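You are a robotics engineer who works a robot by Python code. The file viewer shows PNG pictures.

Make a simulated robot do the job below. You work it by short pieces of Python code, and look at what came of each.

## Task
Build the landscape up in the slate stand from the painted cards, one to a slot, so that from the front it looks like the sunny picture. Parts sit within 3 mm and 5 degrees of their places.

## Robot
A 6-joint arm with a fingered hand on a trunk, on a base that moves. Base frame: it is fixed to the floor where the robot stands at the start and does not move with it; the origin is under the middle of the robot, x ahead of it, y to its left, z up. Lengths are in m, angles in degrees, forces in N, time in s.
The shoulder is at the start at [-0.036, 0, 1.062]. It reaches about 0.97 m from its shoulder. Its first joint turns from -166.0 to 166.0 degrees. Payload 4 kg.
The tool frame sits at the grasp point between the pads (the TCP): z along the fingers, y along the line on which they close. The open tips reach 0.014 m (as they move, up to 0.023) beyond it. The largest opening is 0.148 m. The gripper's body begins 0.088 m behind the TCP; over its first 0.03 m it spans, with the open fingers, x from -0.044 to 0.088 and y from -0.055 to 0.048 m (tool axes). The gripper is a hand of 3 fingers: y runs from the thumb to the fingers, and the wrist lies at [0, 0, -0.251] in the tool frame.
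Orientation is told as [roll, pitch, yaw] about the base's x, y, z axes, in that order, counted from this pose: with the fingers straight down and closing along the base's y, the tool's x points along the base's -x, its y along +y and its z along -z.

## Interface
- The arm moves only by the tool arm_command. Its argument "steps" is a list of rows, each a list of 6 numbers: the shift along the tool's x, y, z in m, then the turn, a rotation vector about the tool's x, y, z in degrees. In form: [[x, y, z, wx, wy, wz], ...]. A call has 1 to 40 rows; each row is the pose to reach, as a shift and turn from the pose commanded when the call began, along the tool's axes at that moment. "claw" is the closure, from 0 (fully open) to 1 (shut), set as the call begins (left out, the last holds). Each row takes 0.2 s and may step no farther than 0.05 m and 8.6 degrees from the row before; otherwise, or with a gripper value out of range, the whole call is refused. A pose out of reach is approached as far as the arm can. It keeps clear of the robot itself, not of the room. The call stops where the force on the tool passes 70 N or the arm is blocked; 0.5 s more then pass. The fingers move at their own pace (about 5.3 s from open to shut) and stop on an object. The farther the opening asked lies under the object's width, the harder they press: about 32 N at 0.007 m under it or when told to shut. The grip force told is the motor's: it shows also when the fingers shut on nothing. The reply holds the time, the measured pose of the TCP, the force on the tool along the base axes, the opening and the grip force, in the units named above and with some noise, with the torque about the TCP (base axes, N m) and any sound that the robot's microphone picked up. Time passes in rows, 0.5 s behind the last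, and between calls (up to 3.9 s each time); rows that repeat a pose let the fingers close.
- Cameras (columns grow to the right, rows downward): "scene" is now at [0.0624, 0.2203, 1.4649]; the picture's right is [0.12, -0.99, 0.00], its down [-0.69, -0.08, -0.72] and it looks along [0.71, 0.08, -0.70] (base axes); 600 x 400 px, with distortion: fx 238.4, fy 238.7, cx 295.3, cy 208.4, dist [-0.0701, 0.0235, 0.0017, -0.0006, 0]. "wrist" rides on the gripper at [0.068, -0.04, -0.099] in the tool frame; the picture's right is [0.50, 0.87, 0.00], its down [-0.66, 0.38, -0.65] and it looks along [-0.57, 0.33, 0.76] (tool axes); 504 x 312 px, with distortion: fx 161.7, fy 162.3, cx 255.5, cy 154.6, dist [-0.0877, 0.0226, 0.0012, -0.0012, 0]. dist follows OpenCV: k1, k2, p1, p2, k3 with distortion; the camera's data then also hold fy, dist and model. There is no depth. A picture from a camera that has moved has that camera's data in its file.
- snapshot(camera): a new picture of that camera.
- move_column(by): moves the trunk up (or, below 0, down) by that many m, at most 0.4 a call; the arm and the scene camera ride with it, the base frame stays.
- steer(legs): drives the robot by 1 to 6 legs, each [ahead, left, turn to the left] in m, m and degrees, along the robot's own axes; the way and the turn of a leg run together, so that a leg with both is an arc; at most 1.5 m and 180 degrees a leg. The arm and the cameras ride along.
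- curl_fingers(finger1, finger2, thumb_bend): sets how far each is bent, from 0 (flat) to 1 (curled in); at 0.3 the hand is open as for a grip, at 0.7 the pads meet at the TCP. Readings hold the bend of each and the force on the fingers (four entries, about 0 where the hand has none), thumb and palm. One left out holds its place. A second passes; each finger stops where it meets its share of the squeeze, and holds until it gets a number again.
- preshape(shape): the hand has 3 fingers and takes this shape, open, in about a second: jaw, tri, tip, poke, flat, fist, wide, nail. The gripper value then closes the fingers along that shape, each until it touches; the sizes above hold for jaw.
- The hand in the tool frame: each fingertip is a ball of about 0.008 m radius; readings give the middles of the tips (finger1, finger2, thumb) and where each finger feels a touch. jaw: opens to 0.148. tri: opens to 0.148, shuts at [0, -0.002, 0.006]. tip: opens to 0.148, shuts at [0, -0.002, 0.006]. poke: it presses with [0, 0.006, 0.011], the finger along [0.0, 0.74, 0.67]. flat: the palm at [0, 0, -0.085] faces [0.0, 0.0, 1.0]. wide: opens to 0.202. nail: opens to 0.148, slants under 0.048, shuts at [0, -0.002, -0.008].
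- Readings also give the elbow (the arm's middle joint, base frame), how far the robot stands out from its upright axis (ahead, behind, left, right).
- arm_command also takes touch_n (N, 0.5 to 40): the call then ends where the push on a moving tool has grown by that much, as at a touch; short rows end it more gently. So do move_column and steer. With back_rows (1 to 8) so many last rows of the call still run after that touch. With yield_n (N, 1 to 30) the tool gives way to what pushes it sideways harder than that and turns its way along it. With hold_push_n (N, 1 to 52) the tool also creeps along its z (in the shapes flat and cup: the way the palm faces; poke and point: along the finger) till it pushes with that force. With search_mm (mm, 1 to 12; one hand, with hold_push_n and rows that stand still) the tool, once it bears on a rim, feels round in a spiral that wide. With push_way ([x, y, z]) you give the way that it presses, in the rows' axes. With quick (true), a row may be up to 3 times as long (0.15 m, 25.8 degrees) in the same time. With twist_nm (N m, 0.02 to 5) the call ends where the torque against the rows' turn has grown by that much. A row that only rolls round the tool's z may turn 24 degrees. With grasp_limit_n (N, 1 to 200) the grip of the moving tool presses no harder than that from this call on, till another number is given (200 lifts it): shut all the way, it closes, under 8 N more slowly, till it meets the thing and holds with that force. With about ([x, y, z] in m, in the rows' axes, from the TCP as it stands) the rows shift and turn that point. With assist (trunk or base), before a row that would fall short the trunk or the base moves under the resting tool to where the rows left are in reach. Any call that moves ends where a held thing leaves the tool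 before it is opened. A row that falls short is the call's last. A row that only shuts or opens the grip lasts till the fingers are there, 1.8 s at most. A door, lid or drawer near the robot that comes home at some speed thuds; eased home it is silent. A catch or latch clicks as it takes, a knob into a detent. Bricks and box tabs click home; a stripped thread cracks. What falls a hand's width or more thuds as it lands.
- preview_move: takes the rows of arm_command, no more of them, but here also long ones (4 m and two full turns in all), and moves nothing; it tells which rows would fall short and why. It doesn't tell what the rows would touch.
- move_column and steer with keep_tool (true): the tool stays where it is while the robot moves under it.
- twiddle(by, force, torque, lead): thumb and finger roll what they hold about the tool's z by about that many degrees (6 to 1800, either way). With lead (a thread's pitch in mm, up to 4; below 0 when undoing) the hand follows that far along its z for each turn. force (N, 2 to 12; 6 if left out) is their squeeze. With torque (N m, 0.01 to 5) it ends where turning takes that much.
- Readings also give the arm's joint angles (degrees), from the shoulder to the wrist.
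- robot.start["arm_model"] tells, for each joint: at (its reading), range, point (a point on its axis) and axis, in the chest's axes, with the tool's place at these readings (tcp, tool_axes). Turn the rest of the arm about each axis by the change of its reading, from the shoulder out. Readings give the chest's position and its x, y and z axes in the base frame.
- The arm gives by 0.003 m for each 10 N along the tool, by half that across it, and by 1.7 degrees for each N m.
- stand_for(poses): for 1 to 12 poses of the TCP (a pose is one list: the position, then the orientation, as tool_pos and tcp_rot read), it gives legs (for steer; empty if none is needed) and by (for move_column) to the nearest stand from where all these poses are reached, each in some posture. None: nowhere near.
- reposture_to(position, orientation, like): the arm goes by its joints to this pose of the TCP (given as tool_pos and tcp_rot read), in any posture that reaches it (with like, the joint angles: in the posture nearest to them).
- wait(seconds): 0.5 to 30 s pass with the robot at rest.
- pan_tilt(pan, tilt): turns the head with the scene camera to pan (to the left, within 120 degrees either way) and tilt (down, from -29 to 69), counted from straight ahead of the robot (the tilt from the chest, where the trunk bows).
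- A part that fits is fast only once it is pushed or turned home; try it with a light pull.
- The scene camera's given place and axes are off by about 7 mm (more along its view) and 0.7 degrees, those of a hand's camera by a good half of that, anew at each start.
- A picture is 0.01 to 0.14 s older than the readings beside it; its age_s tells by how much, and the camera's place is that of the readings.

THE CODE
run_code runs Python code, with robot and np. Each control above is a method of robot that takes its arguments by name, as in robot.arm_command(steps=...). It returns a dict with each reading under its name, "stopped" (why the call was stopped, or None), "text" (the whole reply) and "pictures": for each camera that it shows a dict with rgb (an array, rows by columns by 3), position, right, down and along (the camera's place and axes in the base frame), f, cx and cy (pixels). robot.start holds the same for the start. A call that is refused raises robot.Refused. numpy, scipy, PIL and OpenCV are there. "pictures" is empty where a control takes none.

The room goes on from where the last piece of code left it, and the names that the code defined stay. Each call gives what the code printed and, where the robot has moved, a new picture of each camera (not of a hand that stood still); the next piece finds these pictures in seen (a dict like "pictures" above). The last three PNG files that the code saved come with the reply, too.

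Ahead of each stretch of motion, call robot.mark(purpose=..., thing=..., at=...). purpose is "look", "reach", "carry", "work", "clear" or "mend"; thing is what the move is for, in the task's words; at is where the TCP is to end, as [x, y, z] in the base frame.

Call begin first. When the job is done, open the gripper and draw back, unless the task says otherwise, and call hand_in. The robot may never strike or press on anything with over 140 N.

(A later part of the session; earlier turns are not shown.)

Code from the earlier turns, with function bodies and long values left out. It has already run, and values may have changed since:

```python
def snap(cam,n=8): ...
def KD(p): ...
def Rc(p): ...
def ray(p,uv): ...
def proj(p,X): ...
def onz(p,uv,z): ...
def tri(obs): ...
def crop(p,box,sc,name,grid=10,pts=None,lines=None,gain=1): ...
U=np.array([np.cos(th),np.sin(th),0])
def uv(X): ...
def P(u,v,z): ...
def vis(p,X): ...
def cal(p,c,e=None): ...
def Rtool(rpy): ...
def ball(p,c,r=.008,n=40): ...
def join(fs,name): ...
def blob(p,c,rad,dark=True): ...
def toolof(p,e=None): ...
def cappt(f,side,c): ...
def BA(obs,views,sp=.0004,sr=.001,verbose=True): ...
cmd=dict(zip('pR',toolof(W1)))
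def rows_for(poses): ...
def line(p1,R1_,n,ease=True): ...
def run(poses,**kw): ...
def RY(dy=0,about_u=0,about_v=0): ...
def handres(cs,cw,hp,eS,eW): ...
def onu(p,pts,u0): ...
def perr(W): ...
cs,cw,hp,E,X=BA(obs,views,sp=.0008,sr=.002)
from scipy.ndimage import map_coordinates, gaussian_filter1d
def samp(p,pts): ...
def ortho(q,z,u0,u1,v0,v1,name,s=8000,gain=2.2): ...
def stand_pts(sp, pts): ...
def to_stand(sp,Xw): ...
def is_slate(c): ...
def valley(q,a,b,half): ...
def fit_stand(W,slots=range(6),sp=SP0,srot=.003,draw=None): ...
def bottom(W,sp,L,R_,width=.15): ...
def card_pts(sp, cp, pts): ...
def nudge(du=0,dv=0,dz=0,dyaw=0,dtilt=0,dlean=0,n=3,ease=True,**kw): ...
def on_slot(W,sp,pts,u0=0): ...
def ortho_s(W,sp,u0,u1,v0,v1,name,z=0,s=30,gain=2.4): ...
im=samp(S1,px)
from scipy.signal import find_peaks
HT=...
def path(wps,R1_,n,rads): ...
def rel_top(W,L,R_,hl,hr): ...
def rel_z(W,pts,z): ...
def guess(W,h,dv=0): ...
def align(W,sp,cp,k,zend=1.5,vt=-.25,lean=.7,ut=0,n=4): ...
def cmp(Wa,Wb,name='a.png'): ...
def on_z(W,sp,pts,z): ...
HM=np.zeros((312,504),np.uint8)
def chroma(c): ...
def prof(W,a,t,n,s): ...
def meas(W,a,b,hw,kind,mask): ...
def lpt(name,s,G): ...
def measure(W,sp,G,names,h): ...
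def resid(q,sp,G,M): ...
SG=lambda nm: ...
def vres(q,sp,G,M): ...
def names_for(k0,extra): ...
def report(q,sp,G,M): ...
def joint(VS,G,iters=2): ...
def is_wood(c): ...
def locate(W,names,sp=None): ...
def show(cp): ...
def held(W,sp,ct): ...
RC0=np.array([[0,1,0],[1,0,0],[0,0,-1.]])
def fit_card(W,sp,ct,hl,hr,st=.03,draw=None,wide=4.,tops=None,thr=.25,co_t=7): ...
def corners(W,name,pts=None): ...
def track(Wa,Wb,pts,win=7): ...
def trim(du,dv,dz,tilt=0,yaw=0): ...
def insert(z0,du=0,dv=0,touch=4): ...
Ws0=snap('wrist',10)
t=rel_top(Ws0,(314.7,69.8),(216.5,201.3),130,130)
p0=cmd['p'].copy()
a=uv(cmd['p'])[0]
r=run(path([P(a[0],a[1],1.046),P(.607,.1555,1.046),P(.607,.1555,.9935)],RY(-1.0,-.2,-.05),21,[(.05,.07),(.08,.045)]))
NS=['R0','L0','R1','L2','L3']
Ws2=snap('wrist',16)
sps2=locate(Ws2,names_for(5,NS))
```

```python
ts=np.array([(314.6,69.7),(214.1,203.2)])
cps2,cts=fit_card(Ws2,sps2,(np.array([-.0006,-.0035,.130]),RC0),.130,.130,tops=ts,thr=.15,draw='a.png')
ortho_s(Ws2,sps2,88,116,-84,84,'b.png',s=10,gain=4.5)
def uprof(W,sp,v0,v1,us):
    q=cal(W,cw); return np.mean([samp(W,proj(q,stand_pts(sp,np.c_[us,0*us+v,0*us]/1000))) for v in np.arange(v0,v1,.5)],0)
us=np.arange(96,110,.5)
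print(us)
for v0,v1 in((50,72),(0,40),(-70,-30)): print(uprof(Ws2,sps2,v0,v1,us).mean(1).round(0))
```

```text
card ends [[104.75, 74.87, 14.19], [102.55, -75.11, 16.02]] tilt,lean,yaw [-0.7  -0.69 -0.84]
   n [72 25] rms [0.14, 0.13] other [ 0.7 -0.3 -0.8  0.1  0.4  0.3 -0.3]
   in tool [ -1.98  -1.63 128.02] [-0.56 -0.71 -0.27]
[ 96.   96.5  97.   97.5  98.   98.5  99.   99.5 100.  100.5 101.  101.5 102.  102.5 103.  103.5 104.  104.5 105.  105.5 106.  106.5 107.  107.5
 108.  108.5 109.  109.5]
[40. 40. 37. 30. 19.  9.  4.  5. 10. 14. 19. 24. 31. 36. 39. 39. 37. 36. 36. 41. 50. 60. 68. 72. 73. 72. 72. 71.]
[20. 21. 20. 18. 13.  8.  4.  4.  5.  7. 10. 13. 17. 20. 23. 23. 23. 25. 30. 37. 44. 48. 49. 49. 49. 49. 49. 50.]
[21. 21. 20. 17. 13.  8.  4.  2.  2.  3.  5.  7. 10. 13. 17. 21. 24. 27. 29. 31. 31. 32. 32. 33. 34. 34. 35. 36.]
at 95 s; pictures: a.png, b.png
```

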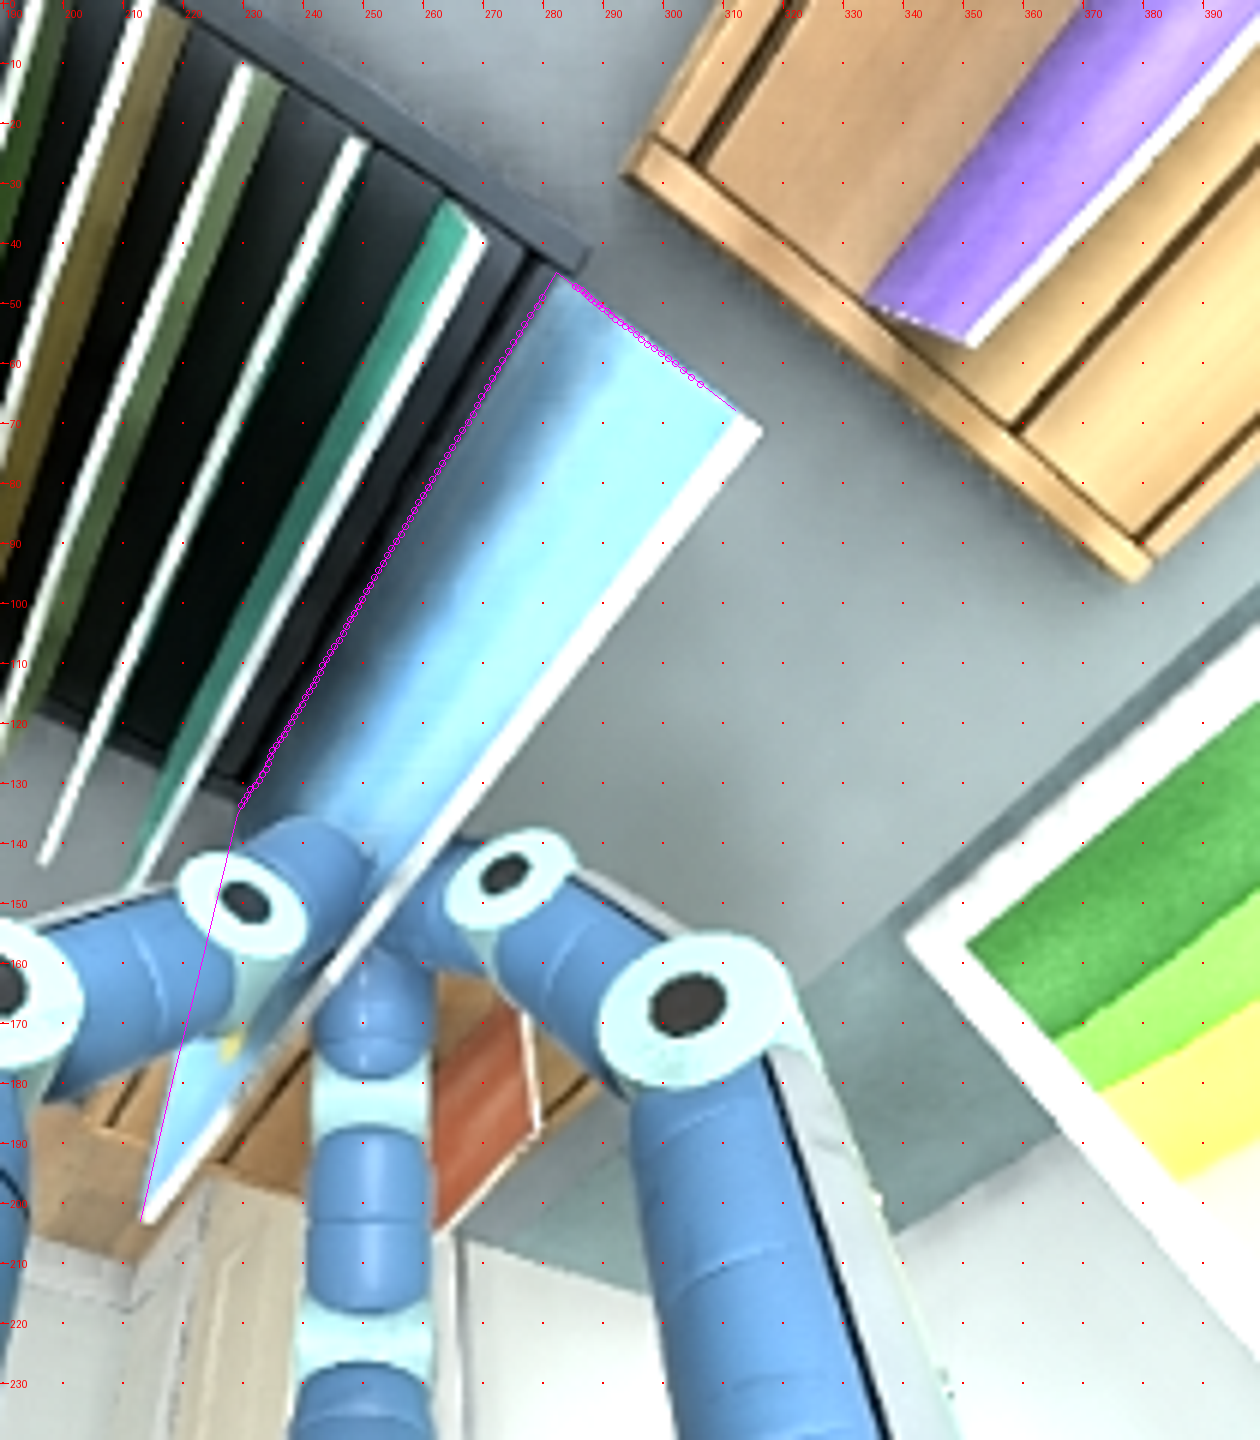

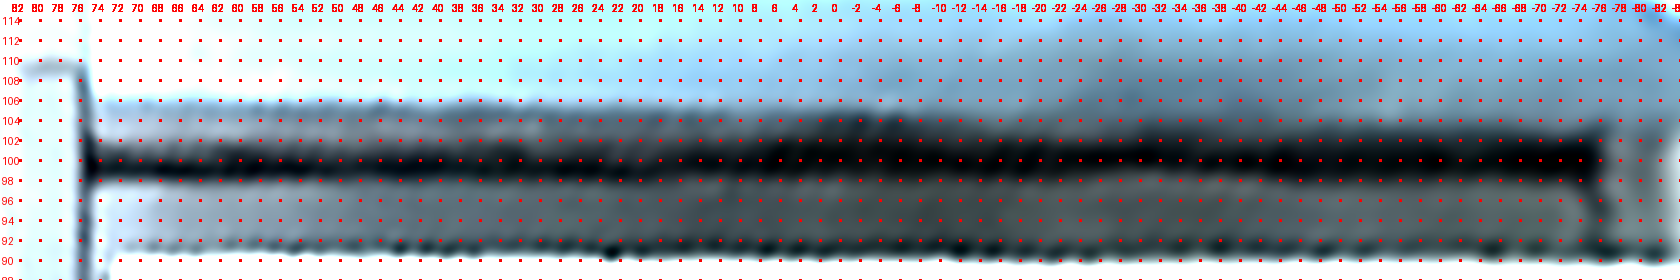

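```python
r=align(Ws2,sps2,cps2,5,zend=3.5,ut=-.25,lean=1)
Ws3=snap('wrist',16); perr(Ws3); sps3=locate(Ws3,names_for(6,NS)); held(Ws3,sps3,cts)
ts3=track(Ws2,Ws3,ts); cps3,cts3=fit_card(Ws3,sps3,cts,.130,.130,tops=ts3,thr=.15)
ortho_s(Ws3,sps3,88,116,-84,84,'a.png',s=10,gain=4.5)
```

```text
move mm [ -2.3812  -1.7091 -11.5834] deg [0.7033 0.6896 0.8379]
t 96.5 stop None uv [0.6046 0.1531 0.9822] rot [-0.6, 0.5, -76.3] F [0.8, 0.4, 0.2] M [0.01, 0.02, 0.04] w 0.0007 gf 19.6 [0.0, 0.0, 0.0, 0.0, 18.5, 0.0]
cam tool [0.605  0.1525 0.9809] cmd [0.6046 0.1538 0.9819] rot err(u,v,z) [-0.0047 -0.0089 -0.2391]
[503.15 153.51 849.8 ] [ 0.17  0.04 -0.36] {'gl': (11, 0.02), 'lgap': (13, -0.1), 'table': (42, -0.01), 'pic': (31, 0.07), 'R0': (4, 0.1), 'L0': (5, 0.35), 'R1': (6, -0.06), 'L2': (16, -0.01), 'L3': (21, -0.1)}
tool [[101.78   0.06 131.15]]
card ends [[100.72, 73.79, 2.84], [99.9, -76.2, 3.45]] tilt,lean,yaw [-0.23 -0.12 -0.31]
corner shift [[0.03, -0.0], [-0.07, 0.11]]
card ends [[100.81, 73.45, 3.07], [100.27, -76.55, 4.17]] tilt,lean,yaw [-0.42 -0.24 -0.21]
   n [65 25] rms [0.6, 0.12] other [ 1.1 -0.9 -0.5 -0.2  0.7  0.6 -0.2]
   in tool [ -2.32  -1.41 127.55] [-0.75 -0.84 -0.16]
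at 97 s; pictures: scene, wrist, a.png
```

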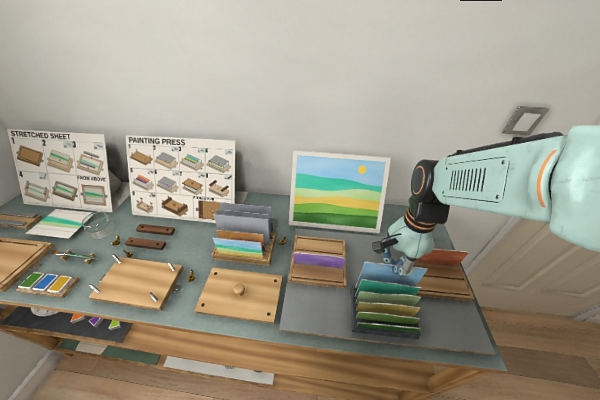

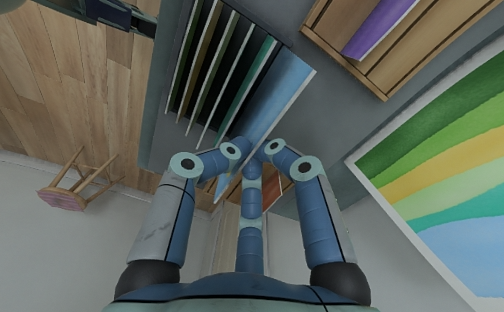

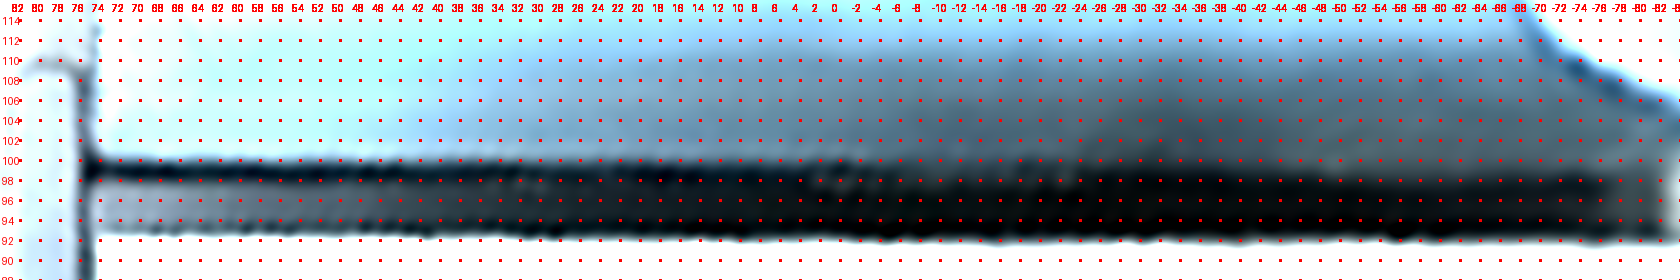

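```python
r=nudge(-.65,.9,0,.22,n=2)
Ws4=snap('wrist',16); perr(Ws4); sps4=locate(Ws4,names_for(6,NS)); cps4=held(Ws4,sps4,cts); ts4=track(Ws2,Ws4,ts)
ortho_s(Ws4,sps4,88,116,-84,84,'a.png',s=10,gain=4.5)
us=np.arange(95,103,.5); print(us)
for v0,v1 in((50,72),(0,40),(-70,-30)): print(uprof(Ws4,sps4,v0,v1,us).mean(1).round(0))
```

```text
t 97.0 stop None uv [0.6045 0.1544 0.9814] rot [-0.5, 0.4, -75.6] F [0.2, 1.4, -0.1] M [-0.02, -0.01, 0.04] w 0.0007 gf 20.4 [0.0, 0.0, 0.0, 0.0, 18.5, 0.0]
cam tool [0.6058 0.1548 0.9817] cmd [0.604  0.1547 0.9819] rot err(u,v,z) [ 0.0061 -0.0722 -0.0548]
[504.23 154.87 850.51] [ 0.21  0.   -0.47] {'gl': (11, 0.03), 'lgap': (13, -0.09), 'table': (41, -0.03), 'pic': (31, 0.03), 'R0': (3, 0.11), 'L0': (5, 0.37), 'R1': (7, -0.05), 'L2': (17, -0.03), 'L3': (22, -0.1)}
tool [[101.54   1.19 131.2 ]]
card ends [[99.87, 74.85, 2.86], [100.41, -75.15, 3.55]] tilt,lean,yaw [-0.26 -0.14  0.21]
corner shift [[0.06, 0.04], [-0.03, 0.04]]
[ 95.   95.5  96.   96.5  97.   97.5  98.   98.5  99.   99.5 100.  100.5 101.  101.5 102.  102.5]
[28. 29. 29. 29. 27. 21. 12.  9. 18. 35. 53. 62. 64. 63. 62. 62.]
[ 6.  7.  7.  7.  7.  7.  6.  7. 12. 20. 28. 34. 36. 35. 34. 34.]
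[ 2.  3.  3.  3.  4.  4.  5.  7. 10. 14. 17. 19. 20. 21. 21. 21.]
at 97 s; pictures: scene, wrist, a.png
```

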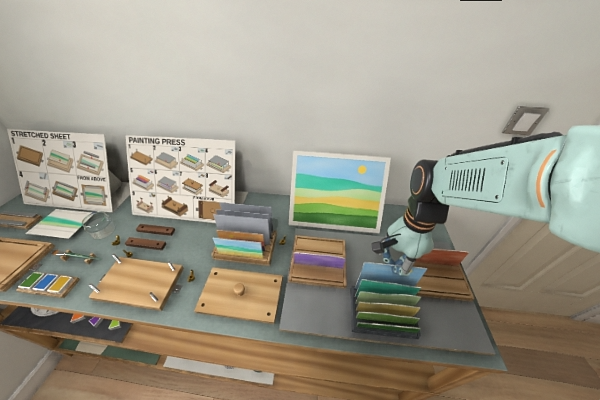

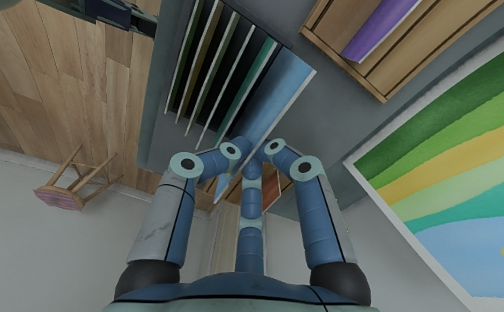

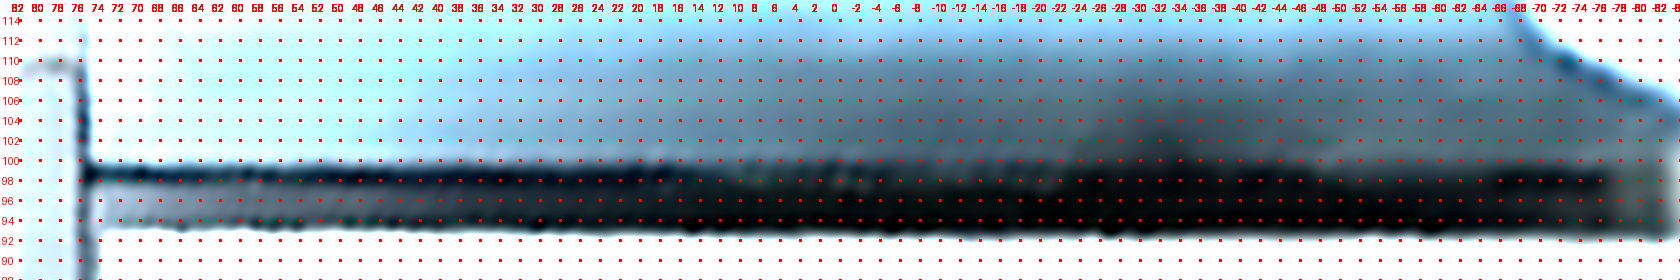

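```python
r=insert(2.3,du=-.45,dv=0)
Ws5=snap('wrist',12); perr(Ws5); sps5=locate(Ws5,names_for(6,NS)); held(Ws5,sps5,cts); ts5=track(Ws2,Ws5,ts); cmp(Ws4,Ws5)
```

```text
t 99.4 stop None uv [0.6038 0.1537 0.9671] rot [-0.5, 0.4, -75.7] F [0.1, 0.5, 4.2] M [-0.02, 0.02, -0.01] w 0.0007 gf 20.0 [0.1, 0.1, 0.1, 0.0, 19.1, 0.1]
cam tool [0.6049 0.1537 0.9676] cmd [0.6035 0.1547 0.9661] rot err(u,v,z) [-0.054  -0.1121 -0.0284]
[504.02 153.62 850.71] [ 0.16 -0.02 -0.42] {'gl': (11, 0.03), 'lgap': (13, -0.04), 'table': (41, -0.04), 'pic': (31, 0.08), 'R0': (6, 0.13), 'L0': (5, 0.34), 'R1': (7, -0.13), 'L2': (17, -0.0), 'L3': (21, -0.11)}
tool [[100.92   1.13 116.86]]
card ends [[99.33, 74.75, -11.5], [99.81, -75.25, -10.77]] tilt,lean,yaw [-0.28 -0.17  0.18]
corner shift [[0.03, 0.11], [-0.08, 0.2]]
at 99 s; pictures: scene, wrist, a.png
```

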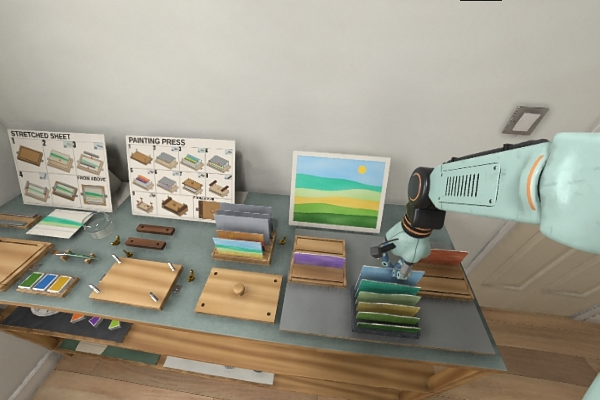

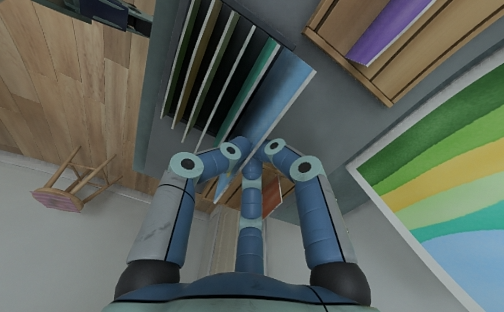

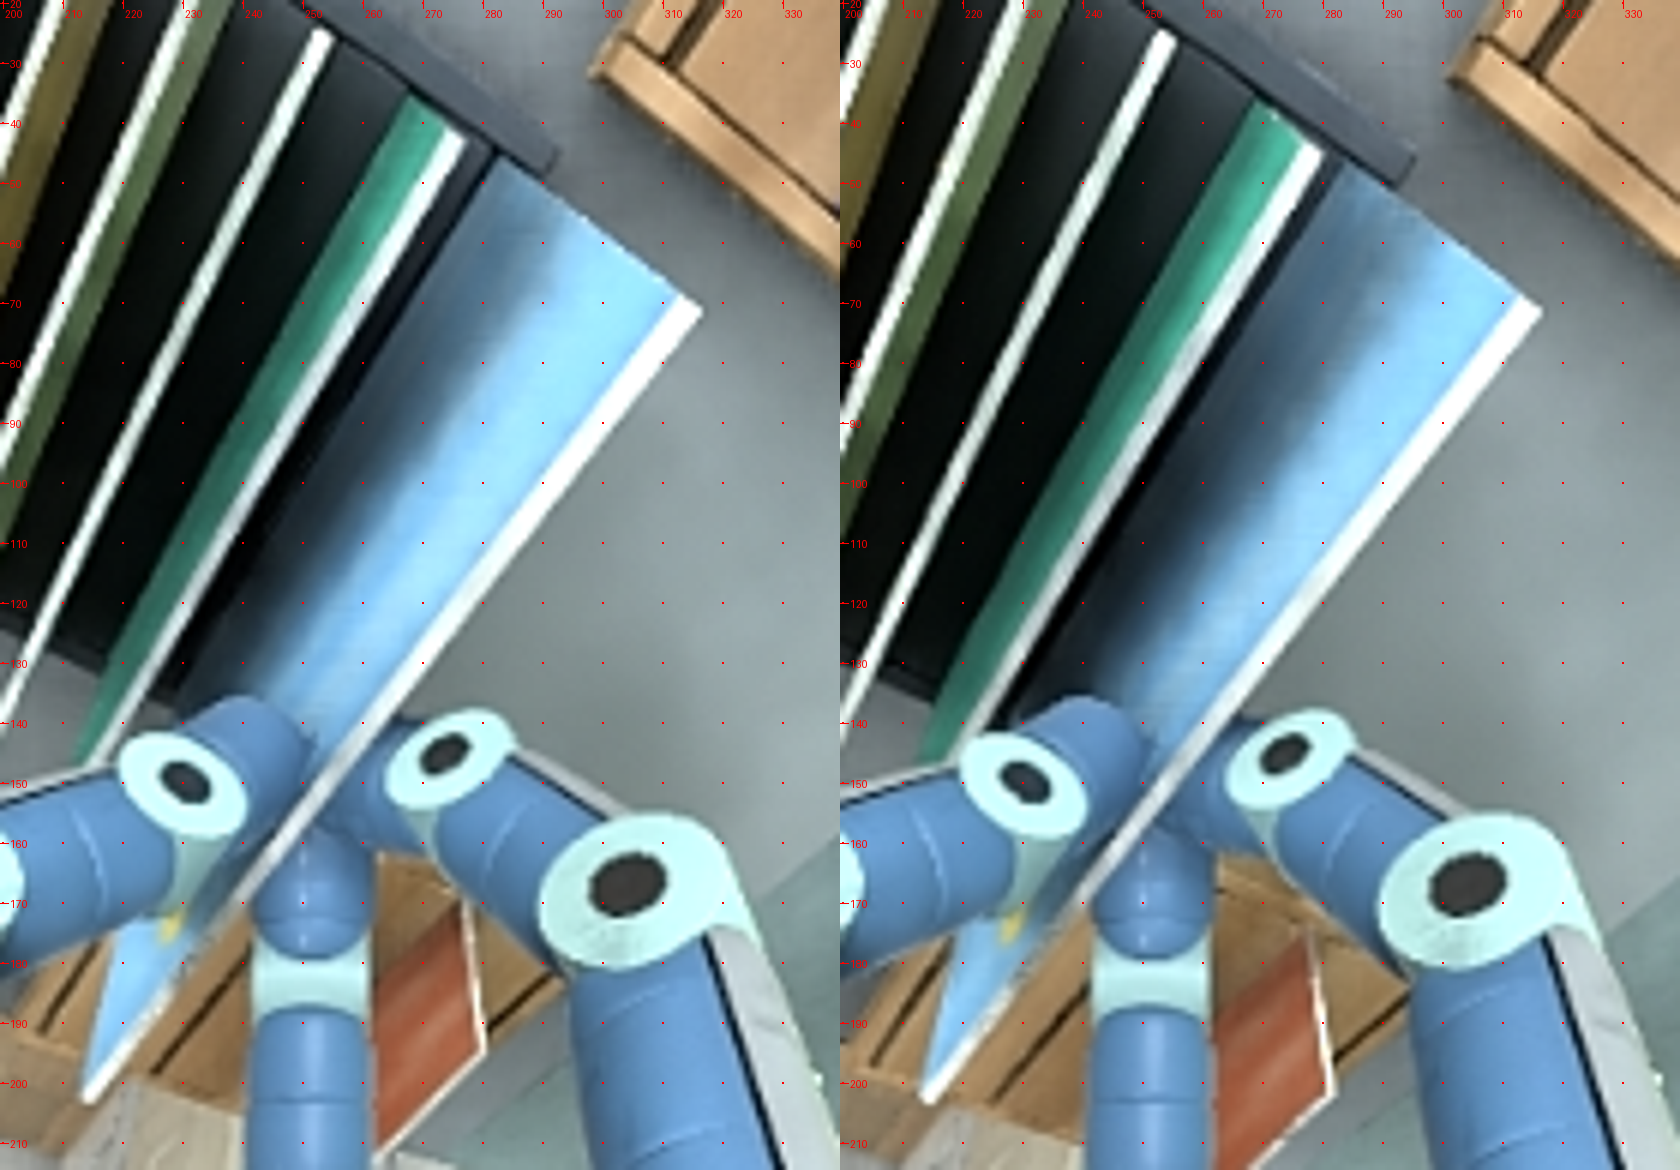

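```python
SKY={}
for c in range(30,730,15):
    d=np.linalg.norm(gaussian_filter1d(im[:,c-5:c+5].mean(1),4,axis=0,order=1),axis=1); pk=130-118*find_peaks(d,height=1.0,distance=20)[0]/599
    if len(pk)>=5: SKY[75-c/5]=pk[1:5]
vs=np.array(sorted(SKY)); hs=np.array([SKY[v] for v in vs])
def top_h(k,v): return 130. if k==5 else (np.interp(v,[-75,0,75],[34.7,31,28.9]) if k==0 else np.interp(v,vs,hs[:,4-k]))
def leans(W,sp,ks=range(6),mask=HM):
    samp(W,[(0,0)]); q=cal(W,cw)
    for k in ks:
        out=[]
        for v in np.arange(-66,67,11):
            us=np.arange(-8.5,8.5,.1); px=proj(q,stand_pts(sp,np.c_[20*k+us,0*us+v,0*us+top_h(k,v)-12.3]/1000)); c=px[85]
            if not(3<c[1]<308 and 3<c[0]<500) or mask[int(c[1]),int(c[0])]: continue
            g=samp(W,px).min(1); w=np.clip(g-(.8*g.max()),0,None); out.append((int(v),round(float((w@us)/w.sum()),1)))
        print(k,out)
leans(Ws2,sps2,range(5)); leans(Ws5,sps5,[3,4,5])
```

```text
0 [(-66, 0.1), (-55, -0.1), (-44, -0.1), (-33, -0.1), (-22, -0.2), (-11, -0.6), (0, -0.8), (11, -0.6), (22, -0.6), (33, -0.2), (44, -0.0), (55, 0.1)]
1 [(-66, 0.1), (-55, -0.1), (-44, 7.6), (-33, -1.0), (-22, -0.0), (-11, -0.1), (0, -0.0), (11, -0.1), (22, 0.1), (33, 0.0), (44, 0.0), (55, 0.3), (66, -0.1)]
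2 [(-66, 0.2), (-55, 0.0), (-44, 3.7), (-33, 3.9), (-22, -0.3), (-11, -0.2), (0, 0.0), (11, -0.0), (22, 0.1), (33, -0.4), (44, 0.3), (55, -0.1), (66, 0.0)]
3 [(-66, -0.4), (-55, -0.3), (-44, 0.7), (-33, 0.6), (-22, -0.2), (-11, -0.3), (0, -0.2), (11, -0.4), (22, -0.1), (33, -0.3), (44, -0.1), (55, -0.2), (66, -0.1)]
4 [(-22, -0.3), (-11, -0.4), (0, -0.3), (11, -0.3), (22, -0.2), (33, -0.3), (44, -0.1), (55, -0.1), (66, -0.2)]
3 [(-55, -0.1), (-22, -0.1), (-11, -0.2), (0, -0.1), (11, -0.2), (22, 0.0), (33, -0.1), (44, -0.3), (55, -0.3), (66, -0.2)]
4 [(-11, -0.2), (0, -0.1), (11, -0.3), (22, -0.1), (33, -0.1), (44, -0.1), (55, -0.1), (66, -0.0)]
5 [(-66, -0.5), (-55, -0.6), (-44, -0.4), (-33, -4.0), (33, -0.1), (44, -0.2), (55, -0.3), (66, -0.1)]
at 99 s; pictures: none, as the robot has not moved
```

```python
robot.mark(purpose='clear',thing='sky card',at=P(.53,.12,1.09))
r=run([(cmd['p'],cmd['R'])],claw=.86)
Ws6=snap('wrist',8); sps6=locate(Ws6,names_for(6,NS)); leans(Ws6,sps6,[4,5])
```

```text
t 101.0 stop None uv [0.6037 0.1538 0.9671] rot [-0.6, 0.4, -75.7] F [-0.2, -0.7, 0.1] M [-0.01, -0.03, 0.0] w 0.0202 gf 0.0 [0.0, 0.0, 0.0, 0.0, 0.0, 0.1]
[504.04 153.66 850.83] [ 0.15 -0.   -0.43] {'gl': (11, 0.02), 'lgap': (13, -0.04), 'table': (41, -0.01), 'pic': (31, 0.08), 'R0': (7, 0.09), 'L0': (5, 0.35), 'R1': (7, -0.11), 'L2': (17, -0.03), 'L3': (21, -0.1)}
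tool [[100.7    1.1  116.75]]
4 [(-11, 2.0), (0, -0.3), (11, 0.1), (22, 0.0), (33, 0.0), (44, -0.1), (55, -0.2), (66, -0.1)]
5 [(-66, -0.0), (-55, 0.1), (-44, 0.0), (-33, -0.1), (33, 0.4), (44, 0.3), (55, 0.3), (66, 0.5)]
at 101 s; pictures: scene, wrist
```

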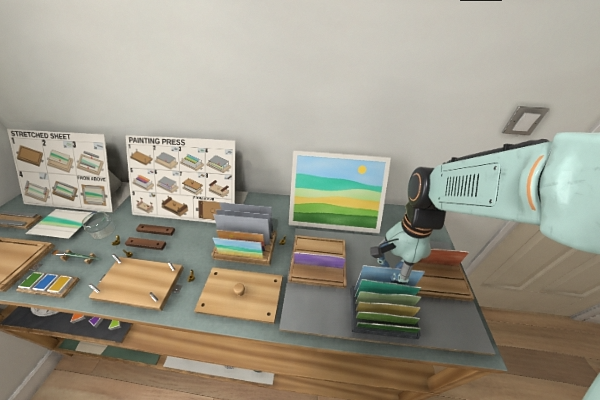

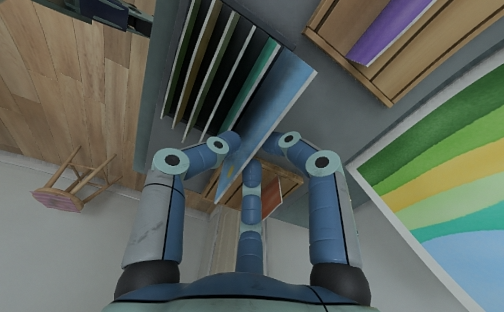

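```python
a=uv(cmd['p'])[0]
r=run(path([P(a[0],a[1],1.05),P(.53,.12,1.09)],RY(-.3,-.2,-.05),13,[(.045,.05)]),claw=0)
r=robot.wait(seconds=2); print(r['text'])
Wf=snap('wrist',14); Sf=snap('scene',14); perr(Wf); spf=locate(Wf,names_for(6,NS+['R3'])); leans(Wf,spf,mask=0*HM)
q=cal(Sf,cs,E[2]); spS=np.array([.5030,.1530,.8505,0,0,-.0064])
pts=np.concatenate([proj(q,stand_pts(spS,[[.02*k,s*.075,(h[0 if s>0 else 2]-12.3)/1000] for s in(1,-1)])) for k,h in enumerate(HT.values())])
crop(Sf,(275,140,490,350),6,'a.png',gain=1.2,grid=0,pts=pts)
qf=cal(Wf,cw); pts=np.concatenate([proj(qf,stand_pts(spf,[[.02*k,s*.075,(h[0 if s>0 else 2]-12.3)/1000] for s in(1,-1)])) for k,h in enumerate(HT.values())])
crop(Wf,(200,0,440,180),6,'b.png',gain=1.7,grid=0,pts=pts)
```

```text
t 103.9 stop None uv [0.5299 0.1194 1.089 ] rot [0.2, 0.1, -76.1] F [0.1, -0.4, -0.3] M [-0.02, 0.0, -0.01] w 0.1472 gf 0.0 [0.0, 0.0, 0.0, 0.0, 0.0, 0.1]
time: 105.9
tool_pos: [0.4842, 0.2468, 1.089]
tcp_rot: [0.2, 0.0, -76.1]
force: [-0.5, -0.5, -0.4]
mean force: [0.01, -0.08, -0.05]
moment: [0.04, -0.02, -0.02]
grip_width: 0.1472
grasp_force: 0.1
shape: jaw
bend: [0.3, 0.3, 0.3]
finger forces: [0.1, 0.1, 0.0, 0.1, 0.0, 0.0]
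fingertips: [[0.0709, 0.0413, 0.0059], [-0.0711, 0.0408, 0.006], [-0.0006, -0.0817, 0.0059]]
joint angles: [5.6, -10.5, 0.0, 113.1, 1.1, 67.2, -5.6]
elbow: [0.1514, 0.2002, 1.4351]
trunk travel left (down, up): [-0.214, 0.103]
robot x, y, heading: [0.1563, 0.1925, 14.0]
stands out: [0.385, 0.305, 0.331, 0.26]
chest position: [0.091, 0.1784, 1.0676]
chest axes: [[0.9547, 0.2418, -0.1733], [-0.2455, 0.9694, 0.0], [0.168, 0.0426, 0.9849]]
head pan, tilt: [6.7, 44.3]
cam tool [0.5319 0.1195 1.0894] cmd [0.53 0.12 1.09] rot err(u,v,z) [ 0.3419 -0.1054 -0.1628]
[504.26 154.05 850.51] [ 0.23 -0.03 -0.4 ] {'gl': (7, -0.06), 'gr': (3, 0.09), 'lgap': (13, 0.08), 'table': (48, 0.02), 'pic': (25, 0.06), 'R0': (3, -0.01), 'L0': (8, 0.15), 'L2': (20, -0.05), 'L3': (25, -0.05)}
tool [[ 28.01 -33.44 239.05]]
0 [(-66, 0.1), (-55, 0.2), (-44, 0.4), (-33, 0.1), (-22, 0.2), (-11, 0.3), (0, 0.2), (11, 0.4), (22, 0.4), (33, 0.4), (44, 0.4), (55, 0.3), (66, 0.2)]
1 [(-66, 0.1), (-55, 0.1), (-44, -3.6), (-33, -3.4), (-22, 0.3), (-11, 0.3), (0, 0.1), (11, 0.4), (22, 0.3), (33, 0.3), (44, 0.4), (55, 0.3), (66, 0.4)]
2 [(-66, 0.2), (-55, 0.2), (-44, -4.7), (-33, -5.1), (-22, 0.2), (-11, 0.4), (0, 0.3), (11, 0.4), (22, 0.4), (33, 0.2), (44, 0.3), (55, 0.3), (66, 0.3)]
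3 [(-66, 0.3), (-55, 0.0), (-44, -7.8), (-33, -7.4), (-22, 0.1), (-11, 0.1), (0, 0.3), (11, 0.2), (22, 0.2), (33, 0.2), (44, -0.2), (55, -0.0), (66, 0.5)]
4 [(-66, 0.3), (-55, 0.2), (-44, 6.4), (-33, 6.9), (-22, -0.0), (-11, -0.0), (0, 0.1), (11, 0.1), (22, 0.1), (33, 0.2), (44, -0.1), (55, 0.3), (66, 0.2)]
5 [(-66, 0.4), (-55, 0.4), (-44, 0.5), (-33, 0.7), (-22, 0.7), (-11, 0.6), (0, 0.7), (11, 0.6), (22, 0.8), (33, 0.7), (44, 0.7), (55, 0.7), (66, 0.9)]
at 106 s; pictures: scene, wrist, a.png, b.png
```

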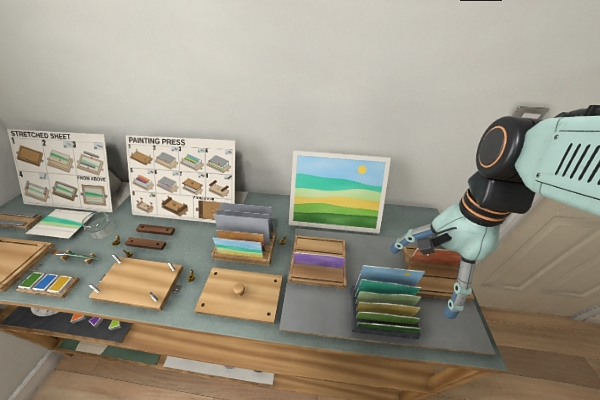

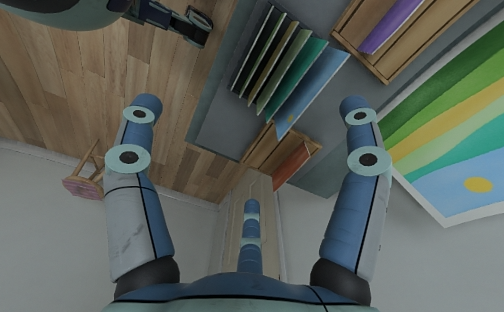

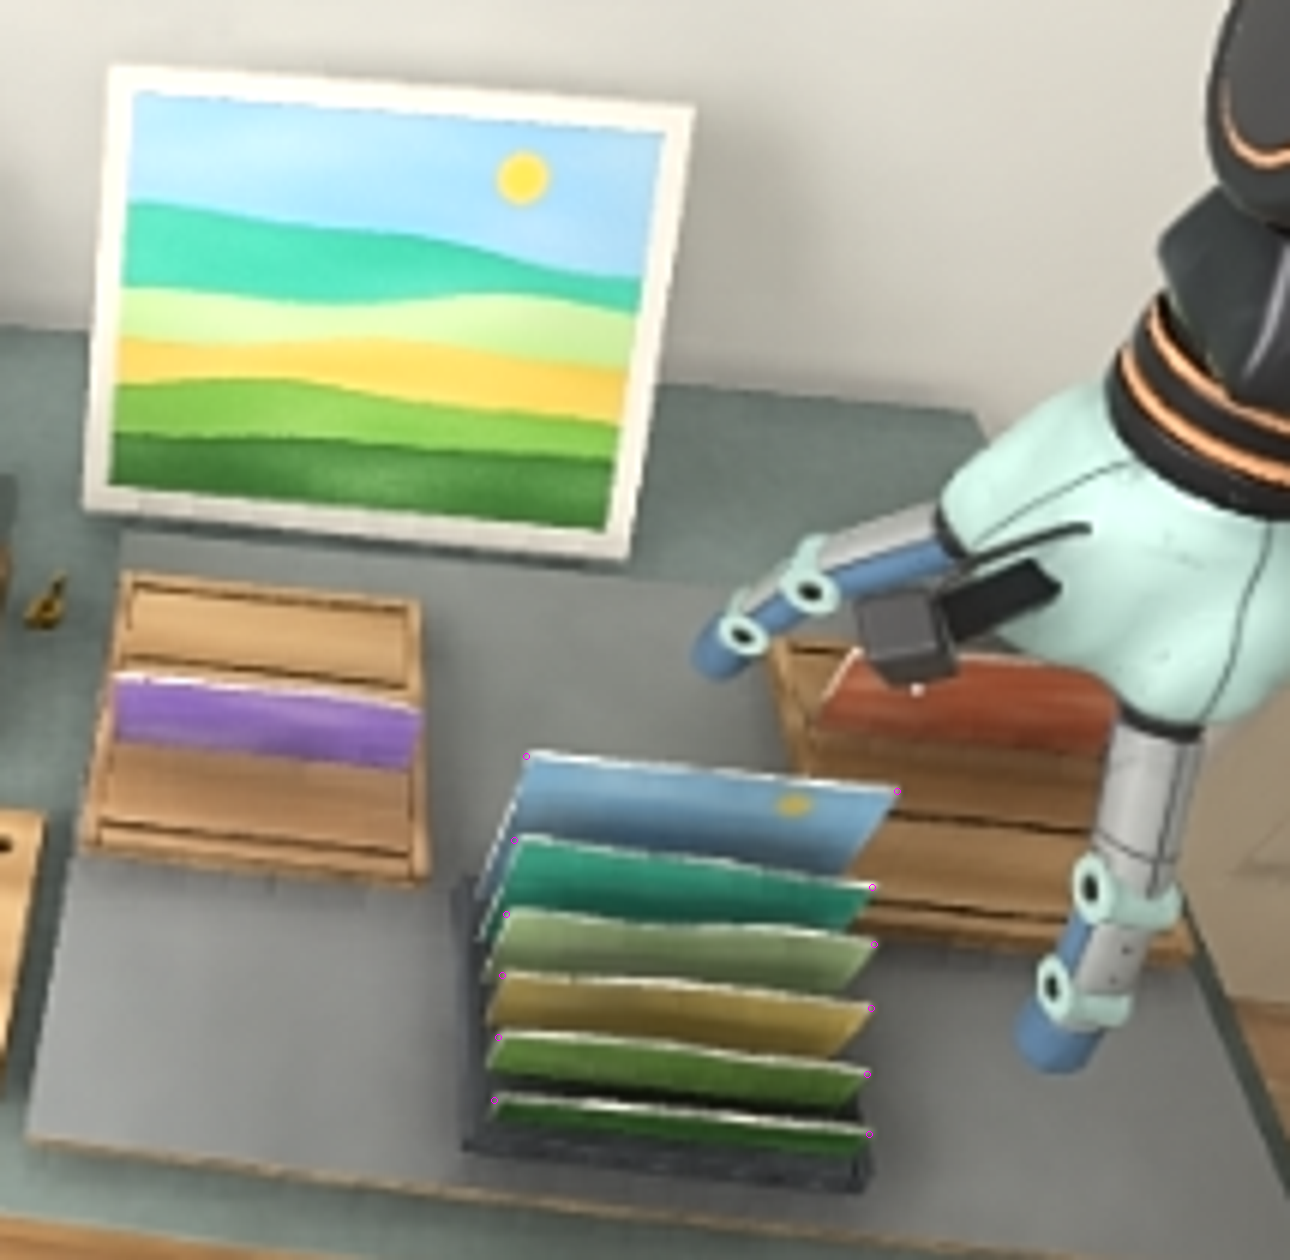

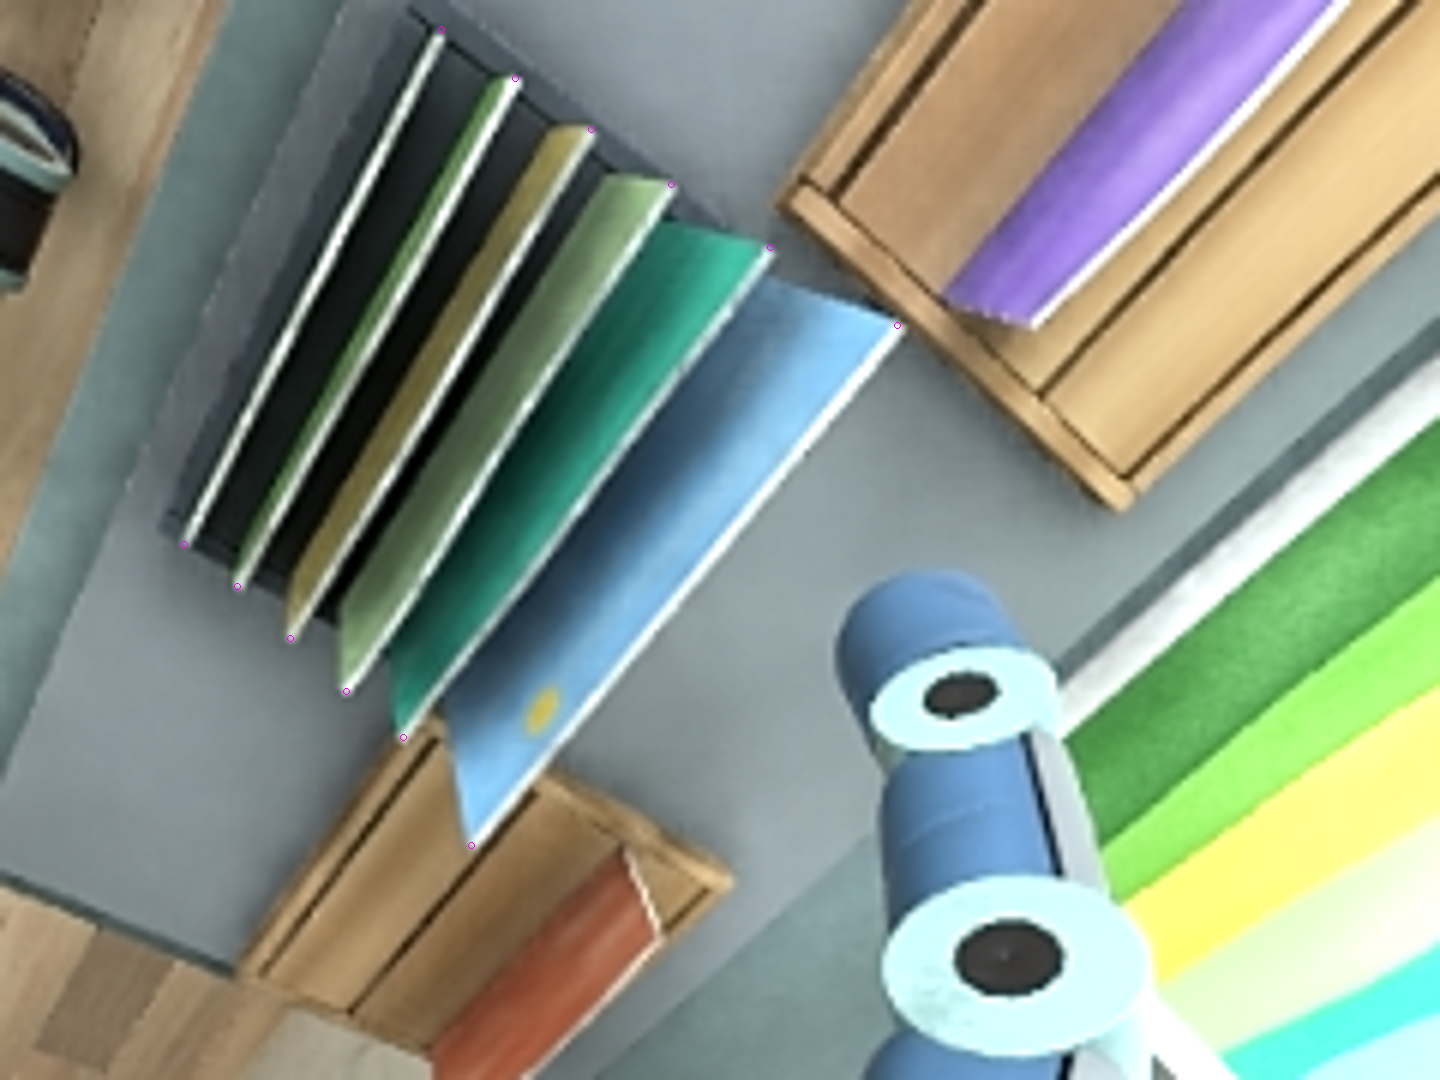

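```python
r=robot.wait(seconds=6)
Wf2=snap('wrist',14); spf2=locate(Wf2,names_for(6,NS+['R3'])); leans(Wf2,spf2,[3,4,5],mask=0*HM)
```

```text
[504.26 154.02 850.55] [ 0.21 -0.03 -0.41] {'gl': (6, -0.05), 'gr': (2, 0.08), 'lgap': (13, 0.04), 'table': (48, 0.02), 'pic': (25, 0.06), 'R0': (3, -0.0), 'L0': (8, 0.15), 'L2': (20, -0.05), 'L3': (25, -0.05)}
tool [[ 27.98 -33.48 239.  ]]
3 [(-66, 0.2), (-55, -0.0), (-44, -7.8), (-33, -7.4), (-22, 0.0), (-11, 0.0), (0, 0.3), (11, 0.2), (22, 0.2), (33, 0.2), (44, -0.2), (55, -0.1), (66, 0.5)]
4 [(-66, 0.3), (-55, 0.2), (-44, 6.4), (-33, 7.0), (-22, -0.0), (-11, -0.1), (0, 0.1), (11, 0.0), (22, 0.0), (33, 0.2), (44, -0.1), (55, 0.3), (66, 0.2)]
5 [(-66, 0.4), (-55, 0.4), (-44, 0.5), (-33, 0.6), (-22, 0.6), (-11, 0.6), (0, 0.7), (11, 0.6), (22, 0.7), (33, 0.7), (44, 0.6), (55, 0.7), (66, 0.8)]
at 112 s; pictures: scene, wrist
```

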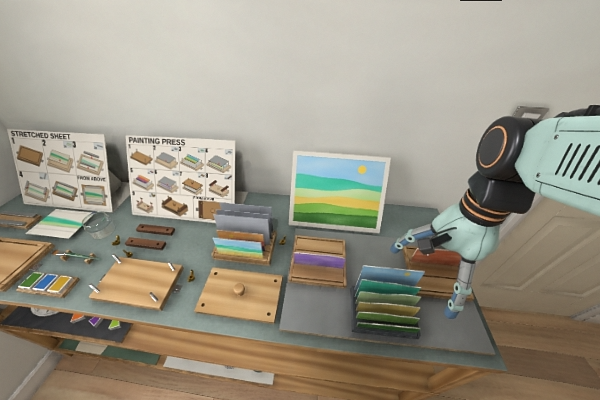

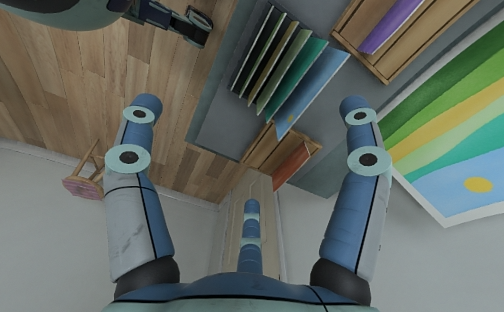

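Request:
hand_in()

```text
Handed in.
```

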